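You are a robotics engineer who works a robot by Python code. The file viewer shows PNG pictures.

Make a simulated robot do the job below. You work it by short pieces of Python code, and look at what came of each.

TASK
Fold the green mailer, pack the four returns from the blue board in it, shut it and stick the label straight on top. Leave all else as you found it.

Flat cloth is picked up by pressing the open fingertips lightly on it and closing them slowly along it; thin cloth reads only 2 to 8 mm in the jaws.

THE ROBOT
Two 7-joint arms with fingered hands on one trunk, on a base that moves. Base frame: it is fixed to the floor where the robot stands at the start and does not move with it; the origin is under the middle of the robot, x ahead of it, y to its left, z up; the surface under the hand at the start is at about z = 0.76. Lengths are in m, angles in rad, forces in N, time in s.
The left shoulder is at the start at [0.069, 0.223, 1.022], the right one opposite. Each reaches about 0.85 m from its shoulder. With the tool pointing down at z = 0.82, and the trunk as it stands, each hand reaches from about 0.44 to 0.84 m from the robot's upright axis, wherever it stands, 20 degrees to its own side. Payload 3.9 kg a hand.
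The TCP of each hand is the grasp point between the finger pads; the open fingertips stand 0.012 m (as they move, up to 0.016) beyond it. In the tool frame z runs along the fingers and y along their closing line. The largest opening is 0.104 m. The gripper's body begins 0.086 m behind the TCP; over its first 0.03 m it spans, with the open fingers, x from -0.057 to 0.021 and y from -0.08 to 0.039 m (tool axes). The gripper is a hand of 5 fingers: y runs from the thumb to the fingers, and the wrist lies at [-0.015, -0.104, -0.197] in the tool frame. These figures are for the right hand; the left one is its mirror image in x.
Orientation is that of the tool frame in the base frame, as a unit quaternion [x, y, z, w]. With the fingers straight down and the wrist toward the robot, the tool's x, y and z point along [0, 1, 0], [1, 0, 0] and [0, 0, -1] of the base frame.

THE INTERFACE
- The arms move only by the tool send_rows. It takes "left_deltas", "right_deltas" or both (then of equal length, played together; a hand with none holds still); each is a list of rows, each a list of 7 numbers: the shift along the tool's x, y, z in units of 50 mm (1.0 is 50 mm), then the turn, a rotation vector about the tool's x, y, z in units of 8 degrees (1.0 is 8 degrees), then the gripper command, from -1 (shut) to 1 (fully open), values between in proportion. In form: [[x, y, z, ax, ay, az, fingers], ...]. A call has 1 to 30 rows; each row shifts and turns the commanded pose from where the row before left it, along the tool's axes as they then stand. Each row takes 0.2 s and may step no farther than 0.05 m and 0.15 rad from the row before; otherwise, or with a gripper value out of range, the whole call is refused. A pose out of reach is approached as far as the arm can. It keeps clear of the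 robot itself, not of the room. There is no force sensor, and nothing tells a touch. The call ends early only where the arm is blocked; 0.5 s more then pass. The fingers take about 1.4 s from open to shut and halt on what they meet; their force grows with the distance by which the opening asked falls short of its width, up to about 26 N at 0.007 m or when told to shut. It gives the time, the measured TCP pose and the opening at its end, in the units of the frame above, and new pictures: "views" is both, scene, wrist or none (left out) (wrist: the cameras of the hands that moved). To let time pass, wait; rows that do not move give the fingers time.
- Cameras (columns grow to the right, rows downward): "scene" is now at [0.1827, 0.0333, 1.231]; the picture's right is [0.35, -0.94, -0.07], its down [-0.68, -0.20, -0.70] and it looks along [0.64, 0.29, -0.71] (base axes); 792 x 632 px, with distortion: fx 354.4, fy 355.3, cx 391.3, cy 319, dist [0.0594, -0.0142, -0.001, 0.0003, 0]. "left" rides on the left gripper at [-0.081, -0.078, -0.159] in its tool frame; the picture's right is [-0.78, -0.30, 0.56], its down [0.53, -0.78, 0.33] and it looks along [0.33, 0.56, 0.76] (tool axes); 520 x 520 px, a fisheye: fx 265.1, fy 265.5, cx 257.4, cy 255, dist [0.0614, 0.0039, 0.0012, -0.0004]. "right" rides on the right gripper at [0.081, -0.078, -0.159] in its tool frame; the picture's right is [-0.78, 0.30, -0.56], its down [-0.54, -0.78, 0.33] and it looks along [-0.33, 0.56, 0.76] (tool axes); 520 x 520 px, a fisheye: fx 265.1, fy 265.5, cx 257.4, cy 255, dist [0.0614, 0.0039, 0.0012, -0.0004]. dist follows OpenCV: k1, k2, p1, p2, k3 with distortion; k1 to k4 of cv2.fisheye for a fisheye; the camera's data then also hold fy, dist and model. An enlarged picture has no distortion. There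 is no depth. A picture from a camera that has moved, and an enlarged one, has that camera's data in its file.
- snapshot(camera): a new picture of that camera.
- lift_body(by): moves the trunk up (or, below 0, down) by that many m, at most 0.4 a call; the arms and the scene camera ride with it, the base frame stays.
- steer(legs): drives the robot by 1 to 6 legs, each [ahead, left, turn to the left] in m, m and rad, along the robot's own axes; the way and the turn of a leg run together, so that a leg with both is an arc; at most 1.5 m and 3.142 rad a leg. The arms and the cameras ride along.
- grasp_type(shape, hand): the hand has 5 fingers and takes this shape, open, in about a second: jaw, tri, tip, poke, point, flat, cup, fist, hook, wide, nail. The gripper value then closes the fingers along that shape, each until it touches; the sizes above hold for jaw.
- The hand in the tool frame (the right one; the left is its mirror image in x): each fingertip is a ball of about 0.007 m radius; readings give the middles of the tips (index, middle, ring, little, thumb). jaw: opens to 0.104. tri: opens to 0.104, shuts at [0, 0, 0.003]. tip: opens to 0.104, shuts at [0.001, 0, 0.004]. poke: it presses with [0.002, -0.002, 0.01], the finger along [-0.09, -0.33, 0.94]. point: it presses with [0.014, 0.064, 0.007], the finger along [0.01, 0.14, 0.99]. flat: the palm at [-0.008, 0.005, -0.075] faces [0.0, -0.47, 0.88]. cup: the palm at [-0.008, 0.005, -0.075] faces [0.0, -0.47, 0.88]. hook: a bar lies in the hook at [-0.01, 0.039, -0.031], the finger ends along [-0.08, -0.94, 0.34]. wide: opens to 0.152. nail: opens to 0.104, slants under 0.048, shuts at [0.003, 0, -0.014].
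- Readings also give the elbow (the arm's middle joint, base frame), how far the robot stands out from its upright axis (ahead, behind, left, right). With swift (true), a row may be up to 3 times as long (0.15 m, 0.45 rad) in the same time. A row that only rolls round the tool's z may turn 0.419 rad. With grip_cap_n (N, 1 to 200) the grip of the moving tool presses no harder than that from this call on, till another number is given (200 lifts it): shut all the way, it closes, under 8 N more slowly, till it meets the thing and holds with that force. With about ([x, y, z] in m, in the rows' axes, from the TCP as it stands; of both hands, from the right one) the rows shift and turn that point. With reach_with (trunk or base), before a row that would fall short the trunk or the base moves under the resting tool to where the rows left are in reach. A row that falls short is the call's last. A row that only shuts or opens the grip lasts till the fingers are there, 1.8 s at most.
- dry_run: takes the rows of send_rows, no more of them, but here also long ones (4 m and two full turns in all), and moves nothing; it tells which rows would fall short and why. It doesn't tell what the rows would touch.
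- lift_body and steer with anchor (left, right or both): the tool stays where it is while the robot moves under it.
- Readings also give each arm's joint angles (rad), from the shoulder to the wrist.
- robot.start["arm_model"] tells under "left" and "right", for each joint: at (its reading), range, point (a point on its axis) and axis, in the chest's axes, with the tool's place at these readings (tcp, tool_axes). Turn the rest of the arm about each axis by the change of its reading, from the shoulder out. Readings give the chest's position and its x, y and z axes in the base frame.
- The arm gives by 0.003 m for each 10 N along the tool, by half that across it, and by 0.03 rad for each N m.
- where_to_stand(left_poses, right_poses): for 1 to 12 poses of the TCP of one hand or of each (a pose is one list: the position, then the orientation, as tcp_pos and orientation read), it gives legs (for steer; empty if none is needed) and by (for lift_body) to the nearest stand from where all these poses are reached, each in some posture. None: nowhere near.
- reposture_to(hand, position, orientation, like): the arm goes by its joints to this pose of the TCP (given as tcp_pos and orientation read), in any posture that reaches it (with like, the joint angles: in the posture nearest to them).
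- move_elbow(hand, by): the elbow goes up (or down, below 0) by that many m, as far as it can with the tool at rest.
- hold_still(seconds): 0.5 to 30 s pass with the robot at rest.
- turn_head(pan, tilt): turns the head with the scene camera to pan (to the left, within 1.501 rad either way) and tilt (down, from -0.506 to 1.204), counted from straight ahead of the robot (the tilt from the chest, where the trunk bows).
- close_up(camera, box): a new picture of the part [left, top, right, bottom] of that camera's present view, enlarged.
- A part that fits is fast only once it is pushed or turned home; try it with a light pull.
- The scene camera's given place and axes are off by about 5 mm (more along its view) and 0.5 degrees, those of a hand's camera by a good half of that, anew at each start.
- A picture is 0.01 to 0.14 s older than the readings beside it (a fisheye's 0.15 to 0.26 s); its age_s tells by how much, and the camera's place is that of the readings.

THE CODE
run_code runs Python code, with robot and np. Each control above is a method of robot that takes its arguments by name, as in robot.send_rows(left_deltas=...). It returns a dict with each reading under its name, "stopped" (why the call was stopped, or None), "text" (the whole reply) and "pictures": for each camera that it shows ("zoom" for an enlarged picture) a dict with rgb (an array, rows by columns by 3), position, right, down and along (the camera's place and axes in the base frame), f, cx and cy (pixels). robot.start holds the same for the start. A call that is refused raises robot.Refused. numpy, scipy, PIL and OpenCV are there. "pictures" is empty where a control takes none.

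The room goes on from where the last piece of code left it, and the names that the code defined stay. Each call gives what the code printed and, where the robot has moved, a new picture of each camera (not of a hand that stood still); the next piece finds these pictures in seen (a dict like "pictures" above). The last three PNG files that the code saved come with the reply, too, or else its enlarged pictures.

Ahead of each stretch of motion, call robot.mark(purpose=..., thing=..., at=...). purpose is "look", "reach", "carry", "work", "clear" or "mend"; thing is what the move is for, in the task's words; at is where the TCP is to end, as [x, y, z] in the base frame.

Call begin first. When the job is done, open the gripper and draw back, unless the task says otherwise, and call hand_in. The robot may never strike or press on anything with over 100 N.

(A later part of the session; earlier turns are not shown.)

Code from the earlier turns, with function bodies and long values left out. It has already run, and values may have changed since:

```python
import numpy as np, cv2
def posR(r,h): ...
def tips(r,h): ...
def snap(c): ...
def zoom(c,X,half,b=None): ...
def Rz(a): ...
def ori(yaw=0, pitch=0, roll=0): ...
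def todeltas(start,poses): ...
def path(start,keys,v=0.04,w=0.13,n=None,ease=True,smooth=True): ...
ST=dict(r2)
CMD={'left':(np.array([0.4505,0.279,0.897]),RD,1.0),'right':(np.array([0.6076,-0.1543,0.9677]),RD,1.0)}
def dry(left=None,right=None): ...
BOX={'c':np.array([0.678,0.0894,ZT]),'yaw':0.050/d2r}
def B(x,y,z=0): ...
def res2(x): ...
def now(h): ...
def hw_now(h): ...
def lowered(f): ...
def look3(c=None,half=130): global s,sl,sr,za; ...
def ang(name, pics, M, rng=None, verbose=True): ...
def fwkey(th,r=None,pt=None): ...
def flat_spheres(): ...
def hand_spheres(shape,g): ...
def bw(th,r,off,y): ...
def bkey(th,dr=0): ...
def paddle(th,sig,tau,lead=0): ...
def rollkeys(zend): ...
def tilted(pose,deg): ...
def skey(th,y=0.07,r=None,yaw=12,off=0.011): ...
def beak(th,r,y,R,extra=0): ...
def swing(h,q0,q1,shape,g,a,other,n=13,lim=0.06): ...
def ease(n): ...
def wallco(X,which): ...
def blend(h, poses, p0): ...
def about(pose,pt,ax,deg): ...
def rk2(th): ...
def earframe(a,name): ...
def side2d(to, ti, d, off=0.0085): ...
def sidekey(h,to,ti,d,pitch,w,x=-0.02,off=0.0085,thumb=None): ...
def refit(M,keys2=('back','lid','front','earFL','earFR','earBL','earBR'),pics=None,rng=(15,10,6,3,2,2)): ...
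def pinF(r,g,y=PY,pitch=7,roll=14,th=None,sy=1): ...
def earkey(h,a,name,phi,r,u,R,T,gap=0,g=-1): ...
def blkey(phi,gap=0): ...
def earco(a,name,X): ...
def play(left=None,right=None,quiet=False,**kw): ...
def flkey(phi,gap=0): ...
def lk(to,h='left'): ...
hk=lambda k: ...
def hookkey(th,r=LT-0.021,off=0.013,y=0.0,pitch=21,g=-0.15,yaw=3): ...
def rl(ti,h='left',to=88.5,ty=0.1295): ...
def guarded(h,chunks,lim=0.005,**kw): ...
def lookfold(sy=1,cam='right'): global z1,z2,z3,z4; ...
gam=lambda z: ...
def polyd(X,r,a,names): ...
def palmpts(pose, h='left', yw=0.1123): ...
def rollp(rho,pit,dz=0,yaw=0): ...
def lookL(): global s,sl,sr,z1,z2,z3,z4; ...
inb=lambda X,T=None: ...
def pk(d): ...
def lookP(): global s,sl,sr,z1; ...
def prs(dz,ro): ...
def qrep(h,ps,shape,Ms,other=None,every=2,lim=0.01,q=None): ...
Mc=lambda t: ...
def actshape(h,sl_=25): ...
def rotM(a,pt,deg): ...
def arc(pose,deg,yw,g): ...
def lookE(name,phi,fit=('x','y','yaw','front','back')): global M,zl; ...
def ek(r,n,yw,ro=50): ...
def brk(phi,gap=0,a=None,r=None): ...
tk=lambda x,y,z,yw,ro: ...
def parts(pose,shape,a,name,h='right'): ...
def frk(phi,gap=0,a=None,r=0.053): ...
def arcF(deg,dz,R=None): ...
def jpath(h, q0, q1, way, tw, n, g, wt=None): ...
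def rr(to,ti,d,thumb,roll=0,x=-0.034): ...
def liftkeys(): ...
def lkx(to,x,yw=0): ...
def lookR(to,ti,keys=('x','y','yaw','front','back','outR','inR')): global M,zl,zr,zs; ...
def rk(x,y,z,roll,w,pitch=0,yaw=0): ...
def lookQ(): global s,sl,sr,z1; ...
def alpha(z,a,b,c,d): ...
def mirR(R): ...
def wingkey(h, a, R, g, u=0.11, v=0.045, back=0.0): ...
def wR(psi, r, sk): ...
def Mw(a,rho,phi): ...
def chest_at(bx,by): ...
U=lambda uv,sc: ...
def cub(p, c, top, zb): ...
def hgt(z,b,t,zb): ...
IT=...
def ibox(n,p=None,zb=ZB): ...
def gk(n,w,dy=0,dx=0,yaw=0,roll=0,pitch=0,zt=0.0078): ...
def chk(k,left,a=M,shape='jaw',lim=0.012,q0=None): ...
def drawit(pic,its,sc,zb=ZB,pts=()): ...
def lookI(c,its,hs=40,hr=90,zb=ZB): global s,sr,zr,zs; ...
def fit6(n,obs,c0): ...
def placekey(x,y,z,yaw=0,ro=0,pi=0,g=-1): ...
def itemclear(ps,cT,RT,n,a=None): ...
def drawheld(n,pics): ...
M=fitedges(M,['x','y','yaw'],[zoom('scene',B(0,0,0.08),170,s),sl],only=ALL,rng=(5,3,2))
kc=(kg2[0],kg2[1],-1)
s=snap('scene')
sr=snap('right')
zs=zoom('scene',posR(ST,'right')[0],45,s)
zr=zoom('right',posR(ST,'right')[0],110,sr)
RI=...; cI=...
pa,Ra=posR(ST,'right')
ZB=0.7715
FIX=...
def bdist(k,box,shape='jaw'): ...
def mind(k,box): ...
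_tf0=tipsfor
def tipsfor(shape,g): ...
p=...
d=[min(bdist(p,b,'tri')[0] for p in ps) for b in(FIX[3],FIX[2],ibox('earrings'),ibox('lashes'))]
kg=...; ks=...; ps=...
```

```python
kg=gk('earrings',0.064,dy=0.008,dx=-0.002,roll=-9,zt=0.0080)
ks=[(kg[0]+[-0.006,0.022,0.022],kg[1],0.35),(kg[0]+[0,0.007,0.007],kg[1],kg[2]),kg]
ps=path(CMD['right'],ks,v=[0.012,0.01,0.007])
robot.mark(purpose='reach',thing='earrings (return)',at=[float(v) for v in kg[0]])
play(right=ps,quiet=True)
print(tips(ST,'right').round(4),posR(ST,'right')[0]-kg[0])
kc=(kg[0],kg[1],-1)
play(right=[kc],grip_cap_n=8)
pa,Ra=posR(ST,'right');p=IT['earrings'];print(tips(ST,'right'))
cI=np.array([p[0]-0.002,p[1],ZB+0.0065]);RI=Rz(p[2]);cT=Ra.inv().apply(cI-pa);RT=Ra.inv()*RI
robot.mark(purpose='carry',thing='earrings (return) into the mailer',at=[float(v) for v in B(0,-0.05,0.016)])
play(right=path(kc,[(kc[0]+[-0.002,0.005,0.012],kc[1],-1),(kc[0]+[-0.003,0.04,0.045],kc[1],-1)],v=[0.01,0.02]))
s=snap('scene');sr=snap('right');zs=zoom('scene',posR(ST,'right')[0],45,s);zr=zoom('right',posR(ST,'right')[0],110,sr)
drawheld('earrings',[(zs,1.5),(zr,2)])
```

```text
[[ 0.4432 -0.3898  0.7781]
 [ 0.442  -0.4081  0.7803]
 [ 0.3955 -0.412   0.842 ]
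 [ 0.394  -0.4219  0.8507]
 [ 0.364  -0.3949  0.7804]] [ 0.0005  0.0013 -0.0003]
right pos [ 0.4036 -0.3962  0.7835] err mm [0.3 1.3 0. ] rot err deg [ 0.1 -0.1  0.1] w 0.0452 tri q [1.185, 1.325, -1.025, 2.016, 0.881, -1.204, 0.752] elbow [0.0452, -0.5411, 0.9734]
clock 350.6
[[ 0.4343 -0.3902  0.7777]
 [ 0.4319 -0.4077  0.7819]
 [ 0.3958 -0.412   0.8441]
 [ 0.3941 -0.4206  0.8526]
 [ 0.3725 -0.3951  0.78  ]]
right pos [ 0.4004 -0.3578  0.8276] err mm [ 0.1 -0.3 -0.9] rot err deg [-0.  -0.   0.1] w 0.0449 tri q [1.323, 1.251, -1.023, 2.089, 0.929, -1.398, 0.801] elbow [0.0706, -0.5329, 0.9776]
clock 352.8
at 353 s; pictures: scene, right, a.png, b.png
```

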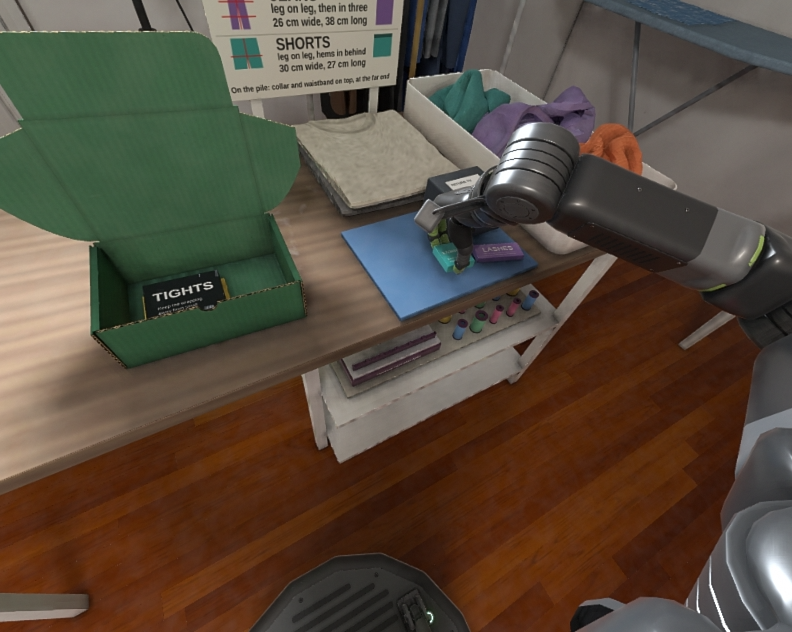

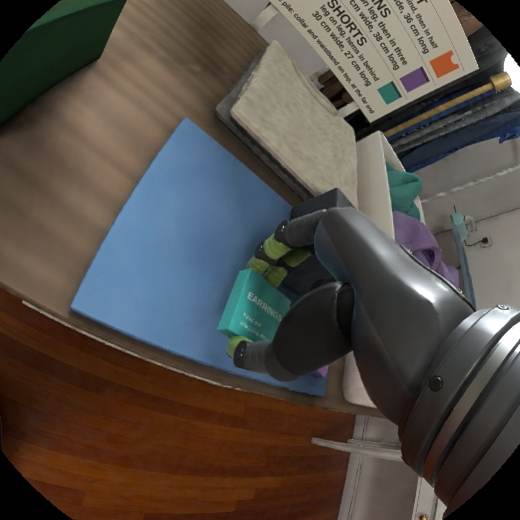

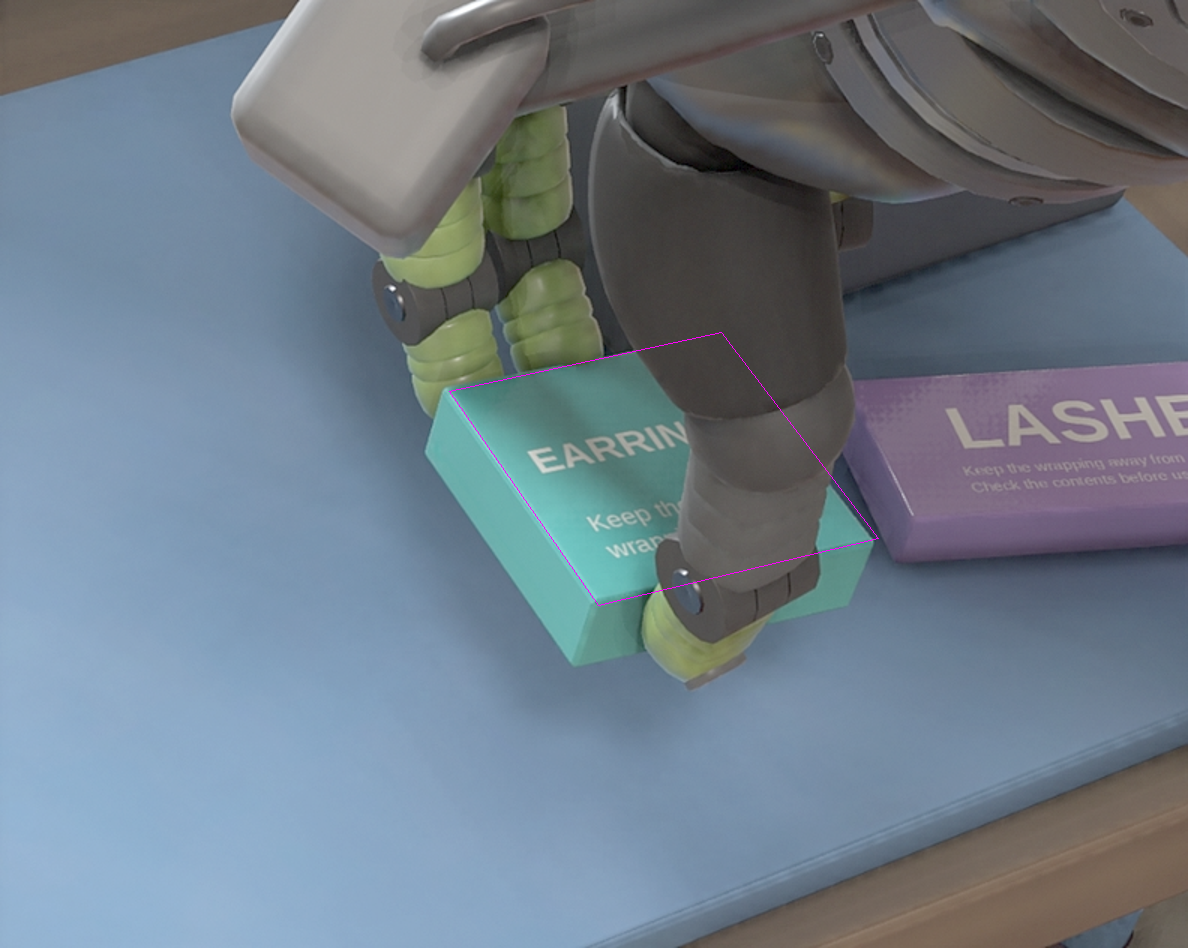

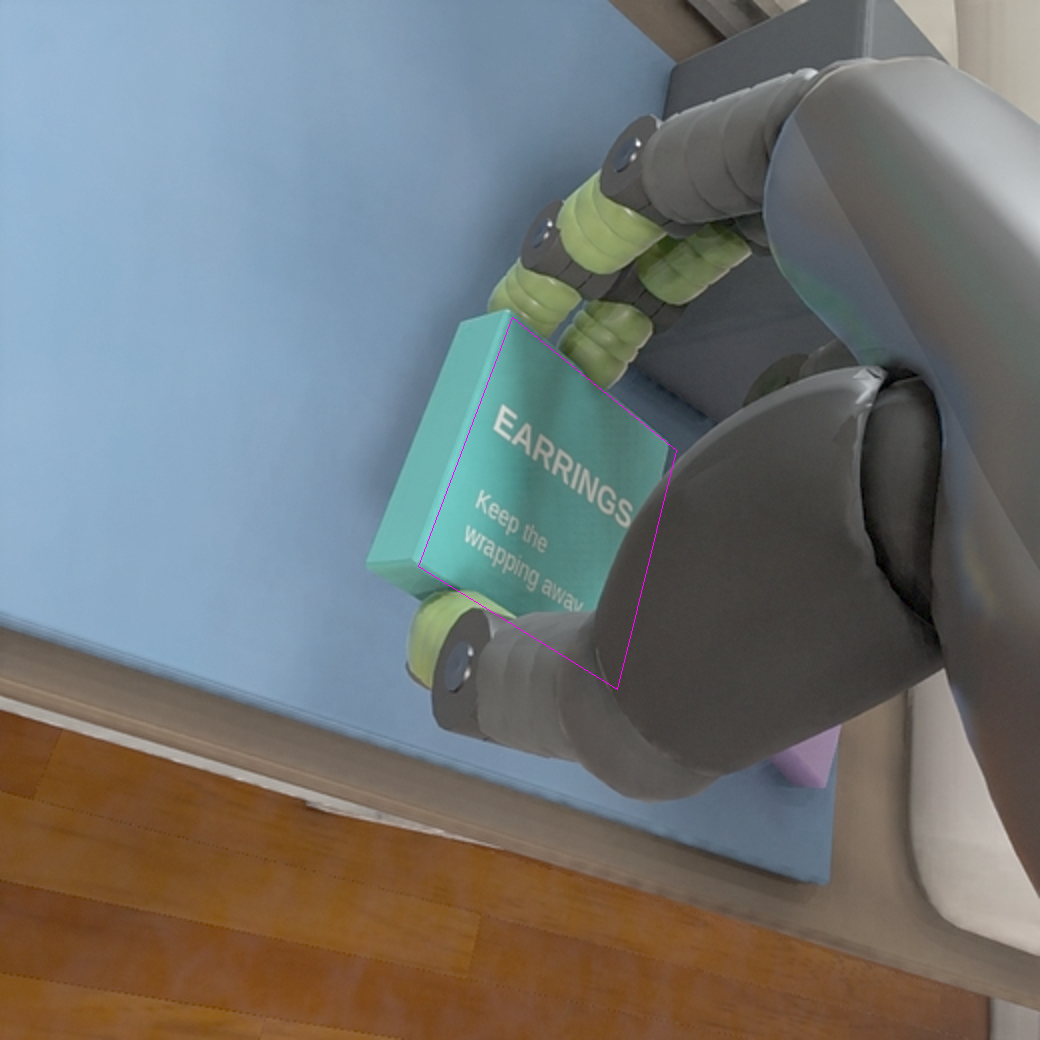

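```python
kP=placekey(0.002,-0.060,0.003+0.0065+0.003)
PACK=[('scarf',B(0,0.033,0.010),BOX['yaw'],np.array(IT['scarf'][3:])/2),('tights',B(0.001,0.033,0.022),BOX['yaw'],np.array(IT['tights'][3:])/2)]
c=CMD['right']
ks=[(c[0]+[0.015,0.06,0.035],c[1],-1),(np.array([0.462,-0.16,0.885]),kP[1],-1),(kP[0]+[-0.005,-0.022,0.098],kP[1],-1),(kP[0]+[0,-0.001,0.062],kP[1],-1),(kP[0]+[0,0,0.018],kP[1],-1),kP]
ps=path(c,ks,v=[0.035,0.042,0.038,0.03,0.02,0.007])
print(len(ps),itemclear(ps,cT,RT,'earrings'));t=dry(right=ps)
OBS=FIX+PACK
qs=qrep('right',[(p,R,0.15) for p,R,g in ps],'tri',M,other=hw_now('left'),every=2,lim=0.012)
if 'every row' in t and itemclear(ps,cT,RT,'earrings')[0]>0.015:
    robot.mark(purpose='carry',thing='earrings (return) into the mailer',at=[float(v) for v in kP[0]])
    play(right=ps)
    gO=0.063/0.052-1;ko=(kP[0],kP[1],gO)
    robot.mark(purpose='clear',thing='earrings (return)',at=[float(v) for v in kP[0]+[0,0,0.09]])
    play(right=[ko],quiet=True)
for dx,yaw,ro in[(0.0,-90,8),(0.0,-90,14),(-0.003,-90,12),(-0.003,-86,12),(0.0,-86,14)]:
    k=gk('lashes',0.104,dx=dx,yaw=yaw,roll=ro);print('lash',dx,yaw,ro,min(bdist((k[0]+[-0.3*dz,0,dz],k[1],1),FIX[3],'tri') for dz in np.arange(0,0.09,0.005)),bdist(k,ibox('lashes'),'tri'),(k[0]+k[1].apply(tipsfor('tri',1)[0]))[[0,1,4],2].round(4))
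```

```text
16 (np.float64(0.021466709833520742), 'inR')
every row is in reach
right fingertips at the last pose, as now bent (base frame): [[0.524, -0.044, 0.773], [0.524, -0.062, 0.775], [0.491, -0.067, 0.847], [0.49, -0.078, 0.854], [0.464, -0.053, 0.775]]
0 [ 0.403 -0.345  0.838] [ 1.35  1.2  -1.02  2.08  0.93 -1.46  0.81] e0 
2 [ 0.418 -0.287  0.866] [ 1.46  1.   -1.04  2.06  0.91 -1.63  0.88] e0 
4 [ 0.444 -0.212  0.881] [ 1.54  0.76 -1.09  1.95  0.87 -1.73  0.94] e0 
6 [ 0.469 -0.137  0.884] [ 1.6   0.53 -1.14  1.8   0.81 -1.76  0.98] e0 
8 [ 0.49  -0.073  0.875] [ 1.62  0.34 -1.2   1.63  0.76 -1.75  1.01] e0 
10 [ 0.494 -0.053  0.827] [ 1.56  0.3  -1.27  1.58  0.7  -1.67  1.07] e0 
12 [ 0.494 -0.053  0.794] [ 1.52  0.31 -1.32  1.58  0.66 -1.61  1.1 ] e0 
14 [ 0.494 -0.053  0.779] [ 1.5   0.31 -1.35  1.57  0.65 -1.59  1.11] e0 table:i3 7,t3 8,m3 9 | floor:i3 3,t3 4,m3 5
15 [ 0.494 -0.053  0.778] [ 1.5   0.31 -1.35  1.57  0.65 -1.58  1.11] e0 table:i3 6,t3 7,m3 8 | floor:i3 2,t3 3,m3 4
right pos [ 0.4962 -0.0526  0.7772] err mm [ 1.9 -0.  -0.8] rot err deg [-0.2 -0.2  0. ] w 0.0444 tri q [1.463, 0.307, -1.293, 1.585, 0.609, -1.613, 1.086] elbow [0.2639, -0.3066, 0.9295]
clock 356.8
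lash 0.0 -90 8 (5, 't1') (6, 'm3') [0.7809 0.7778 0.7803]
lash 0.0 -90 14 (12, 't1') (6, 'm3') [0.7818 0.7769 0.7803]
lash -0.003 -90 12 (12, 't1') (6, 'm3') [0.7815 0.7772 0.7803]
lash -0.003 -86 12 (16, 't1') (6, 'i3') [0.7815 0.7772 0.7803]
lash 0.0 -86 14 (15, 't1') (6, 'i3') [0.7818 0.7769 0.7803]
at 358 s; pictures: scene, right
```

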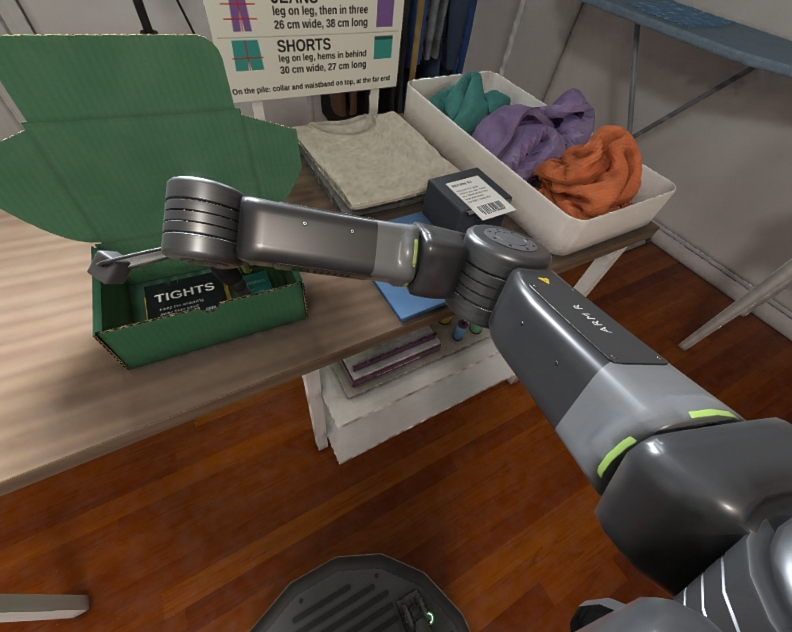

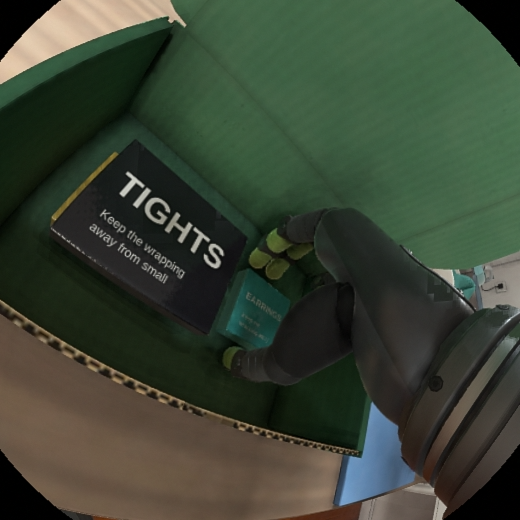

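```python
PACK.append(('earrings',B(0.003,-0.060,0.0105),BOX['yaw'],np.array(IT['earrings'][3:])/2))
for dx,yaw,ro,pi in[(-0.003,-84,6,1),(-0.003,-83,8,1),(-0.004,-84,8,1)]:
    k=gk('lashes',0.104,dx=dx,yaw=yaw,roll=ro,pitch=pi,zt=0.0074);print('lash',dx,yaw,ro,min(bdist((k[0]+[-0.3*dz,0,dz],k[1],1),FIX[3],'tri') for dz in np.arange(0,0.09,0.005)),bdist(k,ibox('lashes'),'tri'),(k[0]+k[1].apply(tipsfor('tri',1)[0]))[[0,1,4]].round(4).tolist())
kg=gk('lashes',0.104,dx=-0.003,yaw=-84,roll=8,pitch=1,zt=0.0078)
kp=(kg[0]+[-0.010,0.001,0.024],kg[1],1.0)
ks=[(kP[0]+[-0.001,0,0.028],kP[1],gO),(kP[0]+[-0.012,-0.012,0.095],kP[1],gO),(np.array([0.425,-0.19,0.89]),ori(-25,0,-2),0.6),(np.array([0.39,-0.37,0.865]),ori(-72,1,6),1.0),(kp[0]+[-0.012,0.012,0.025],kp[1],1.0),kp]
ps=path(ko,ks,v=[0.02,0.035,0.045,0.045,0.035,0.015],w=0.14);print(len(ps));t=dry(right=ps)
OBS=FIX+PACK+[ibox('lashes')]
qs=qrep('right',ps,'tri',M,other=hw_now('left'),every=1,lim=0.015)
```

```text
lash -0.003 -84 6 (10, 't1') (6, 'i3') [[0.4152, -0.5478, 0.7813], [0.3982, -0.5452, 0.7788], [0.4251, -0.4289, 0.7789]]
lash -0.003 -83 8 (13, 't1') (6, 'i3') [[0.4161, -0.5478, 0.7816], [0.3992, -0.5455, 0.7785], [0.424, -0.4288, 0.7789]]
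lash -0.004 -84 8 (13, 't1') (6, 'i3') [[0.4141, -0.5475, 0.7816], [0.3973, -0.545, 0.7785], [0.4241, -0.4287, 0.7789]]
20
every row is in reach
right fingertips at the last pose, as now bent (base frame): [[0.41, -0.526, 0.805], [0.393, -0.524, 0.803], [0.375, -0.475, 0.86], [0.363, -0.471, 0.864], [0.413, -0.448, 0.804]]
0 [ 0.494 -0.053  0.786] [ 1.47  0.3  -1.28  1.57  0.62 -1.62  1.07] e0 table:i3 14,t3 15 | floor:i3 10,t3 11,m3 12 | earrings:i3 7,m3 7,t3 9
1 [ 0.493 -0.053  0.806] [ 1.5   0.3  -1.25  1.58  0.64 -1.66  1.05] e0 
2 [ 0.49  -0.056  0.842] [ 1.54  0.3  -1.2   1.61  0.68 -1.72  1.02] e0 
3 [ 0.483 -0.064  0.872] [ 1.58  0.32 -1.16  1.64  0.72 -1.78  1.01] e0 
4 [ 0.47  -0.086  0.88 ] [ 1.57  0.36 -1.13  1.71  0.72 -1.86  1.12] e0 
5 [ 0.45  -0.127  0.886] [ 1.54  0.47 -1.08  1.84  0.74 -1.95  1.22] e0 
6 [ 0.431 -0.172  0.89 ] [ 1.56  0.61 -1.08  1.94  0.81 -1.98  1.35] e0 
7 [ 0.421 -0.206  0.89 ] [ 1.59  0.71 -1.13  1.99  0.87 -1.98  1.48] e0 
8 [ 0.412 -0.236  0.888] [ 1.63  0.8  -1.19  2.03  0.91 -1.98  1.6 ] e0 
9 [ 0.405 -0.265  0.885] [ 1.67  0.87 -1.24  2.05  0.94 -1.98  1.71] e0 
10 [ 0.399 -0.292  0.88 ] [ 1.7   0.94 -1.3   2.07  0.96 -1.98  1.82] e0 
11 [ 0.394 -0.319  0.875] [ 1.72  1.   -1.34  2.06  0.97 -1.98  1.91] e0 
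12 [ 0.391 -0.347  0.87 ] [ 1.73  1.05 -1.37  2.05  0.97 -1.98  1.99] e0 
13 [ 0.39  -0.375  0.864] [ 1.72  1.09 -1.39  2.01  0.96 -1.98  2.06] e0 
14 [ 0.39  -0.41   0.856] [ 1.7   1.13 -1.39  1.95  0.95 -1.97  2.1 ] e0 
15 [ 0.391 -0.445  0.847] [ 1.68  1.16 -1.39  1.87  0.93 -1.96  2.14] e0 
16 [ 0.393 -0.47   0.836] [ 1.65  1.16 -1.39  1.79  0.92 -1.97  2.2 ] e0 
17 [ 0.396 -0.48   0.825] [ 1.62  1.15 -1.39  1.75  0.91 -1.95  2.22] e0 
18 [ 0.402 -0.486  0.813] [ 1.63  1.15 -1.43  1.71  0.9  -1.91  2.22] e0 
19 [ 0.406 -0.487  0.807] [ 1.62  1.14 -1.43  1.69  0.9  -1.89  2.22] e0
at 358 s; pictures: scene
```

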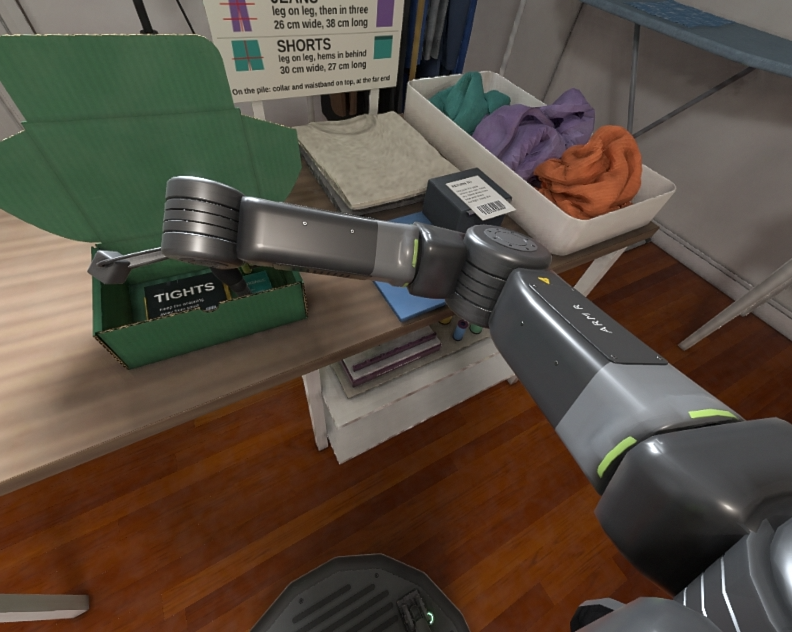

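```python
p=IT['lashes'];cT=kg[1].inv().apply(np.array([p[0],p[1],ZB+0.005])-kg[0]);RT=kg[1].inv()*Rz(p[2]+4)
for x,y,yw in[(-0.005,0.02,0),(-0.005,0.02,20),(-0.003,0.02,35),(0,0.02,50)]:
    k=placekey(x,y,0.0345,yaw=yw);chk((k[0],k[1],1.0),[],shape='tri',q0=[1.7,0.3,-1.6,1.4,0.7,-1.9,2.0],lim=0.02)
    print(robot.dry_run(right_deltas=todeltas(CMD['right'],path(CMD['right'],[(kP[0]+[0,0,0.1],kP[1],gO),(k[0]+[0,0,0.08],k[1],1),(k[0],k[1],1)])))['text'].split('\n')[0])
robot.mark(purpose='reach',thing='lashes (return)',at=[float(v) for v in kg[0]])
play(right=ps)
lookI([0.42,-0.48,0.80],[IT['lashes']],hs=55,hr=130)
sl=snap('left');zb_=zoom('left',B(0,0,0.02),70,sl)
drawit(zb_,[(*B(0.003,-0.060,0)[:2],BOX['yaw'],*IT['earrings'][3:])],2,0.764).save('c.png')
```

```text
[0.4839 0.0177 0.8013] [ 1.77 -0.25 -1.69  0.8   1.18 -1.98  2.56] e0 front:l1 9,l2 9,l3 12 | lid:cam 16 | flap:cam 18 | wingL:cam 15
every row is in reach
[0.484  0.0165 0.8013] [ 1.68 -0.1  -1.51  1.12  0.88 -1.98  2.33] e0 front:l3 15,l2 18,l1 19
every row is in reach
[0.4864 0.0156 0.8013] [ 1.65 -0.   -1.48  1.29  0.79 -1.9   2.14] e0 front:t2 18
every row is in reach
[0.49   0.0149 0.8013] [ 1.66  0.1  -1.5   1.42  0.78 -1.75  1.96] e0 front:t2 12,t3 14
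every row is in reach
right pos [ 0.4067 -0.4887  0.8078] err mm [ 1.1 -1.6  0.5] rot err deg [-0.2  0.   0. ] w 0.1004 tri q [1.735, 1.143, -1.581, 1.705, 0.946, -1.855, 2.257] elbow [0.1114, -0.5169, 1.0164]
clock 362.9
[[ 0.4079 -0.5467  0.8068]
 [ 0.3898 -0.5458  0.8044]
 [ 0.3761 -0.4755  0.8585]
 [ 0.3645 -0.4721  0.863 ]
 [ 0.4166 -0.4294  0.8057]]
at 363 s; pictures: scene, right, a.png, b.png, c.png
```

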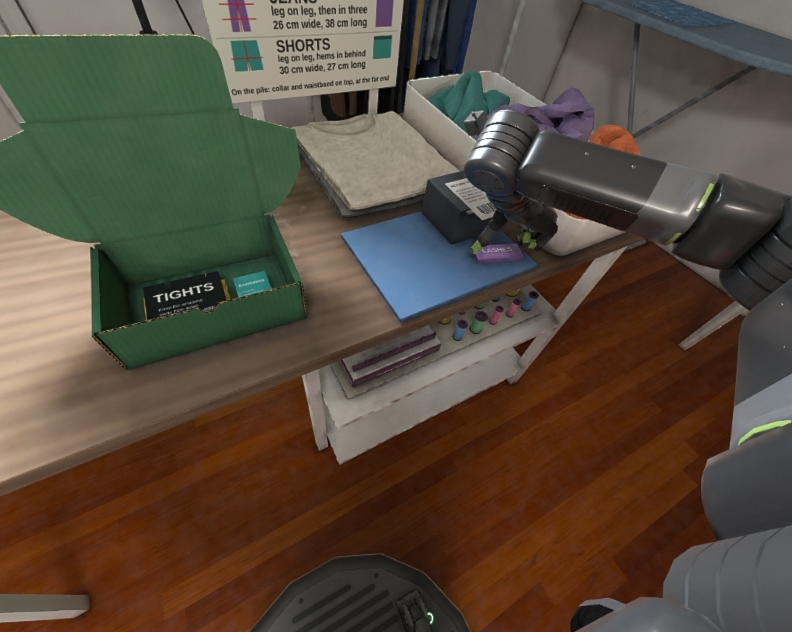

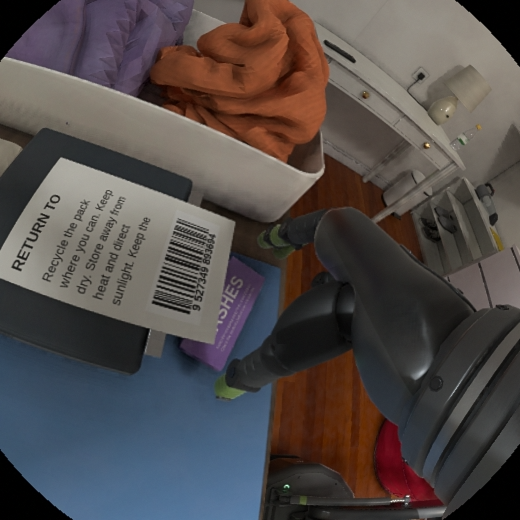

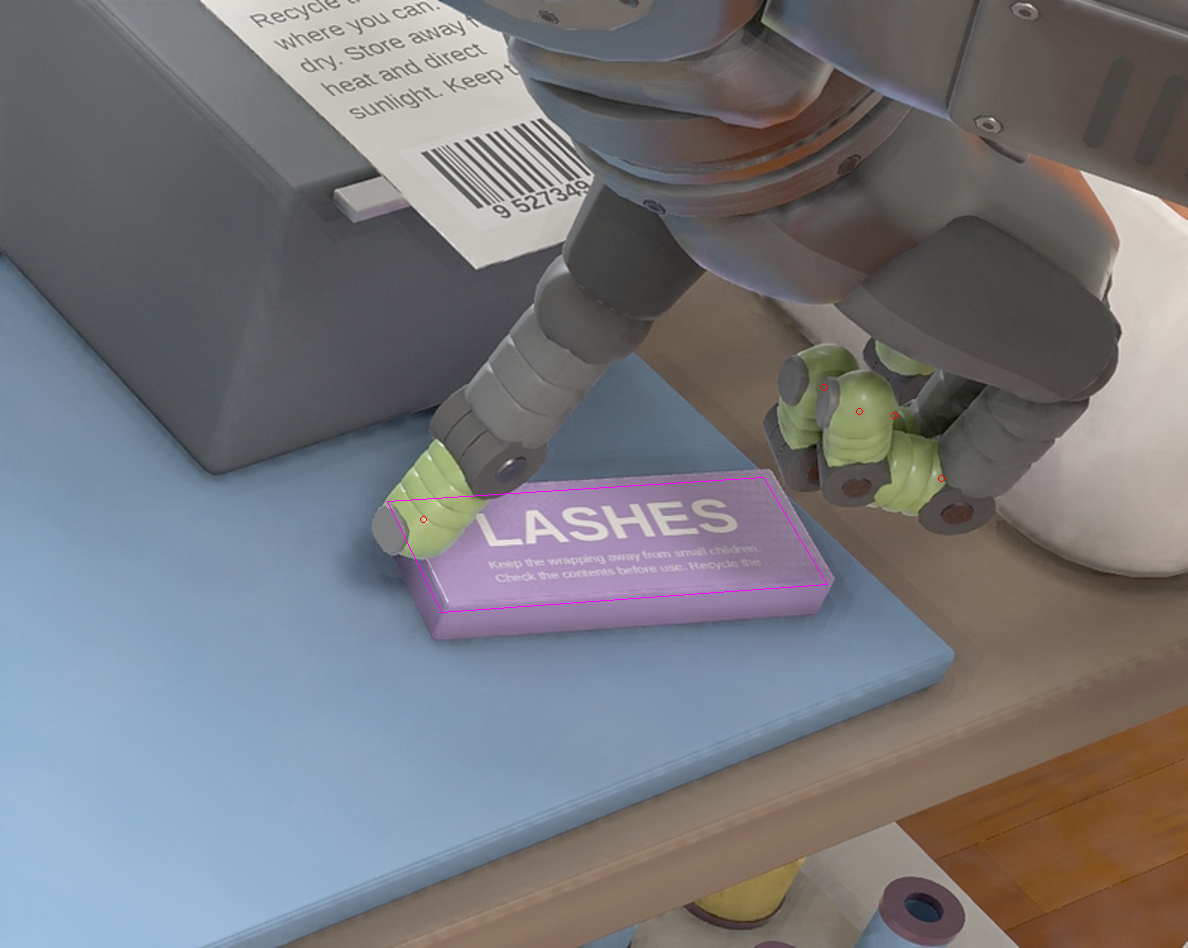

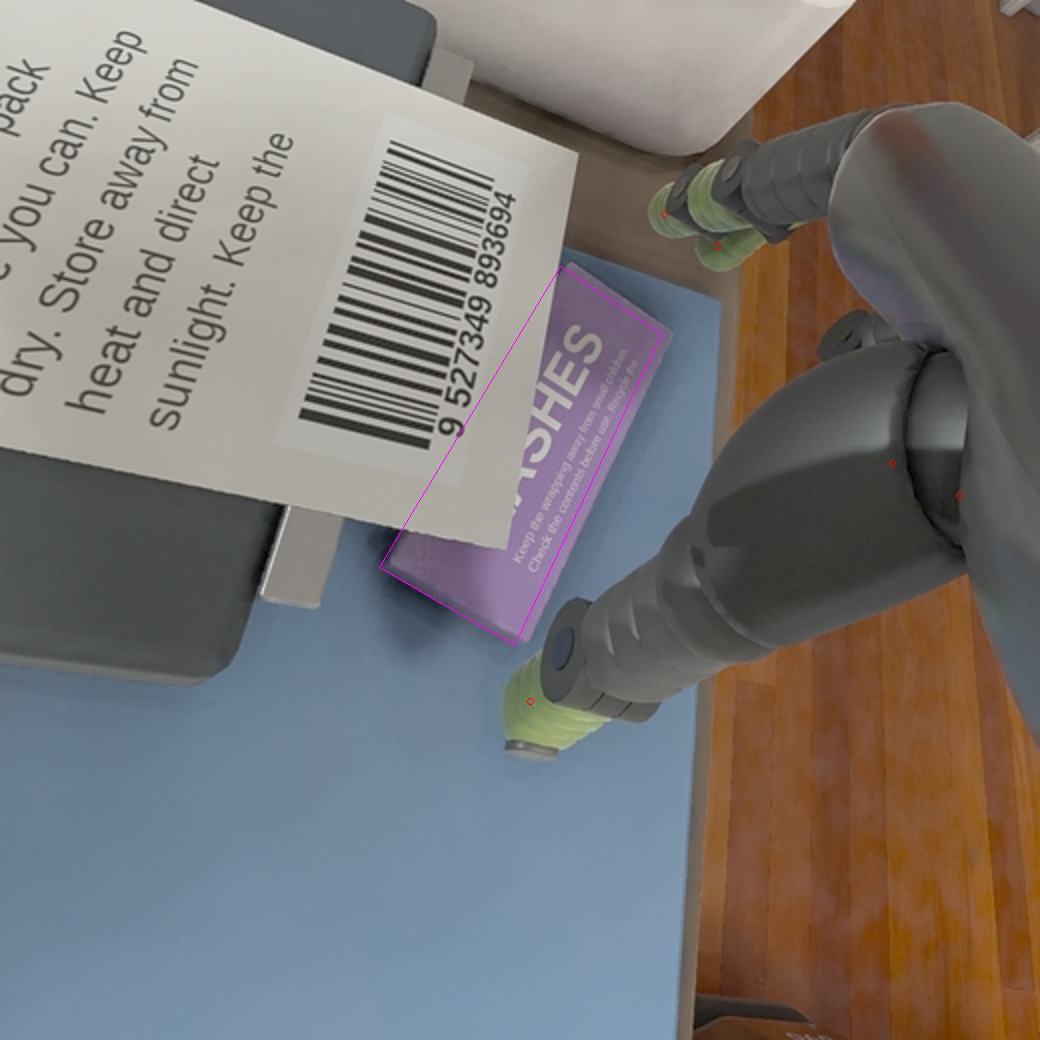

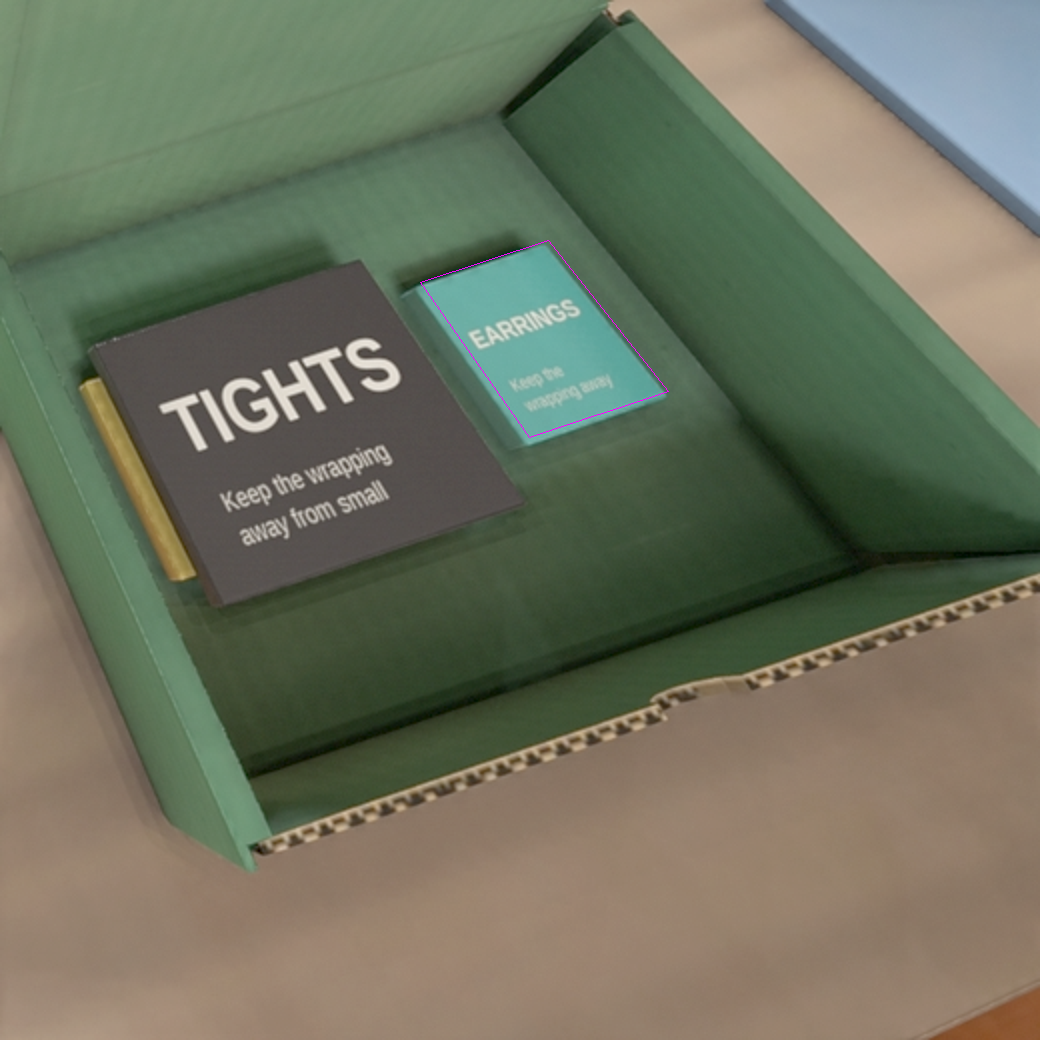

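```python
zLab=zoom('right',np.array([0.50,-0.48,0.846]),150,sr);sLab=sr;zLs=zs
drawit(zLab,[],2).save('c.png')
kg2=(kg[0]+[-0.0012,0.0005,-0.0008],kg[1],1.0)
play(right=path(CMD['right'],[(kg2[0]+[-0.001,0,0.008],kg2[1],1.0),kg2],v=[0.01,0.006]),quiet=True)
print(tips(ST,'right').round(4),posR(ST,'right')[0]-kg2[0])
kc=(kg2[0],kg2[1],-1)
play(right=[kc],grip_cap_n=8)
pa,Ra=posR(ST,'right');p=IT['lashes'];print(tips(ST,'right'))
cI=np.array([p[0]-0.001,p[1],ZB+0.005]);RI=Rz(p[2]+2);cT=Ra.inv().apply(cI-pa);RT=Ra.inv()*RI
robot.mark(purpose='carry',thing='lashes (return) into the mailer',at=[float(v) for v in B(0,0.02,0.04)])
play(right=path(kc,[(kc[0]+[-0.004,0.002,0.012],kc[1],-1),(kc[0]+[-0.022,0.02,0.032],kc[1],-1)],v=[0.008,0.016]))
s=snap('scene');sr=snap('right');zs=zoom('scene',posR(ST,'right')[0],50,s);zr=zoom('right',posR(ST,'right')[0],120,sr)
drawheld('lashes',[(zs,1.5),(zr,2)])
```

```text
[[ 0.4161 -0.5453  0.7821]
 [ 0.3971 -0.545   0.779 ]
 [ 0.3843 -0.4741  0.8338]
 [ 0.3727 -0.4707  0.8383]
 [ 0.4248 -0.428   0.781 ]] [0.0005 0.0003 0.0006]
right pos [ 0.415  -0.4875  0.7832] err mm [0.6 0.1 0.7] rot err deg [-0.4  0.   0. ] w 0.0919 tri q [1.681, 1.114, -1.59, 1.66, 0.922, -1.805, 2.276] elbow [0.1188, -0.5114, 1.0076]
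clock 366.2
[[ 0.4165 -0.5417  0.7823]
 [ 0.3999 -0.5366  0.779 ]
 [ 0.3844 -0.4742  0.8339]
 [ 0.3728 -0.4708  0.8383]
 [ 0.4236 -0.4331  0.7789]]
right pos [ 0.3926 -0.4685  0.8145] err mm [ 0.2 -0.9  0. ] rot err deg [-0.3 -0.1  0. ] w 0.0904 tri q [1.761, 1.148, -1.593, 1.792, 0.977, -1.909, 2.321] elbow [0.1141, -0.5187, 1.0178]
clock 367.8
at 368 s; pictures: scene, right, c.png, a.png, b.png
```

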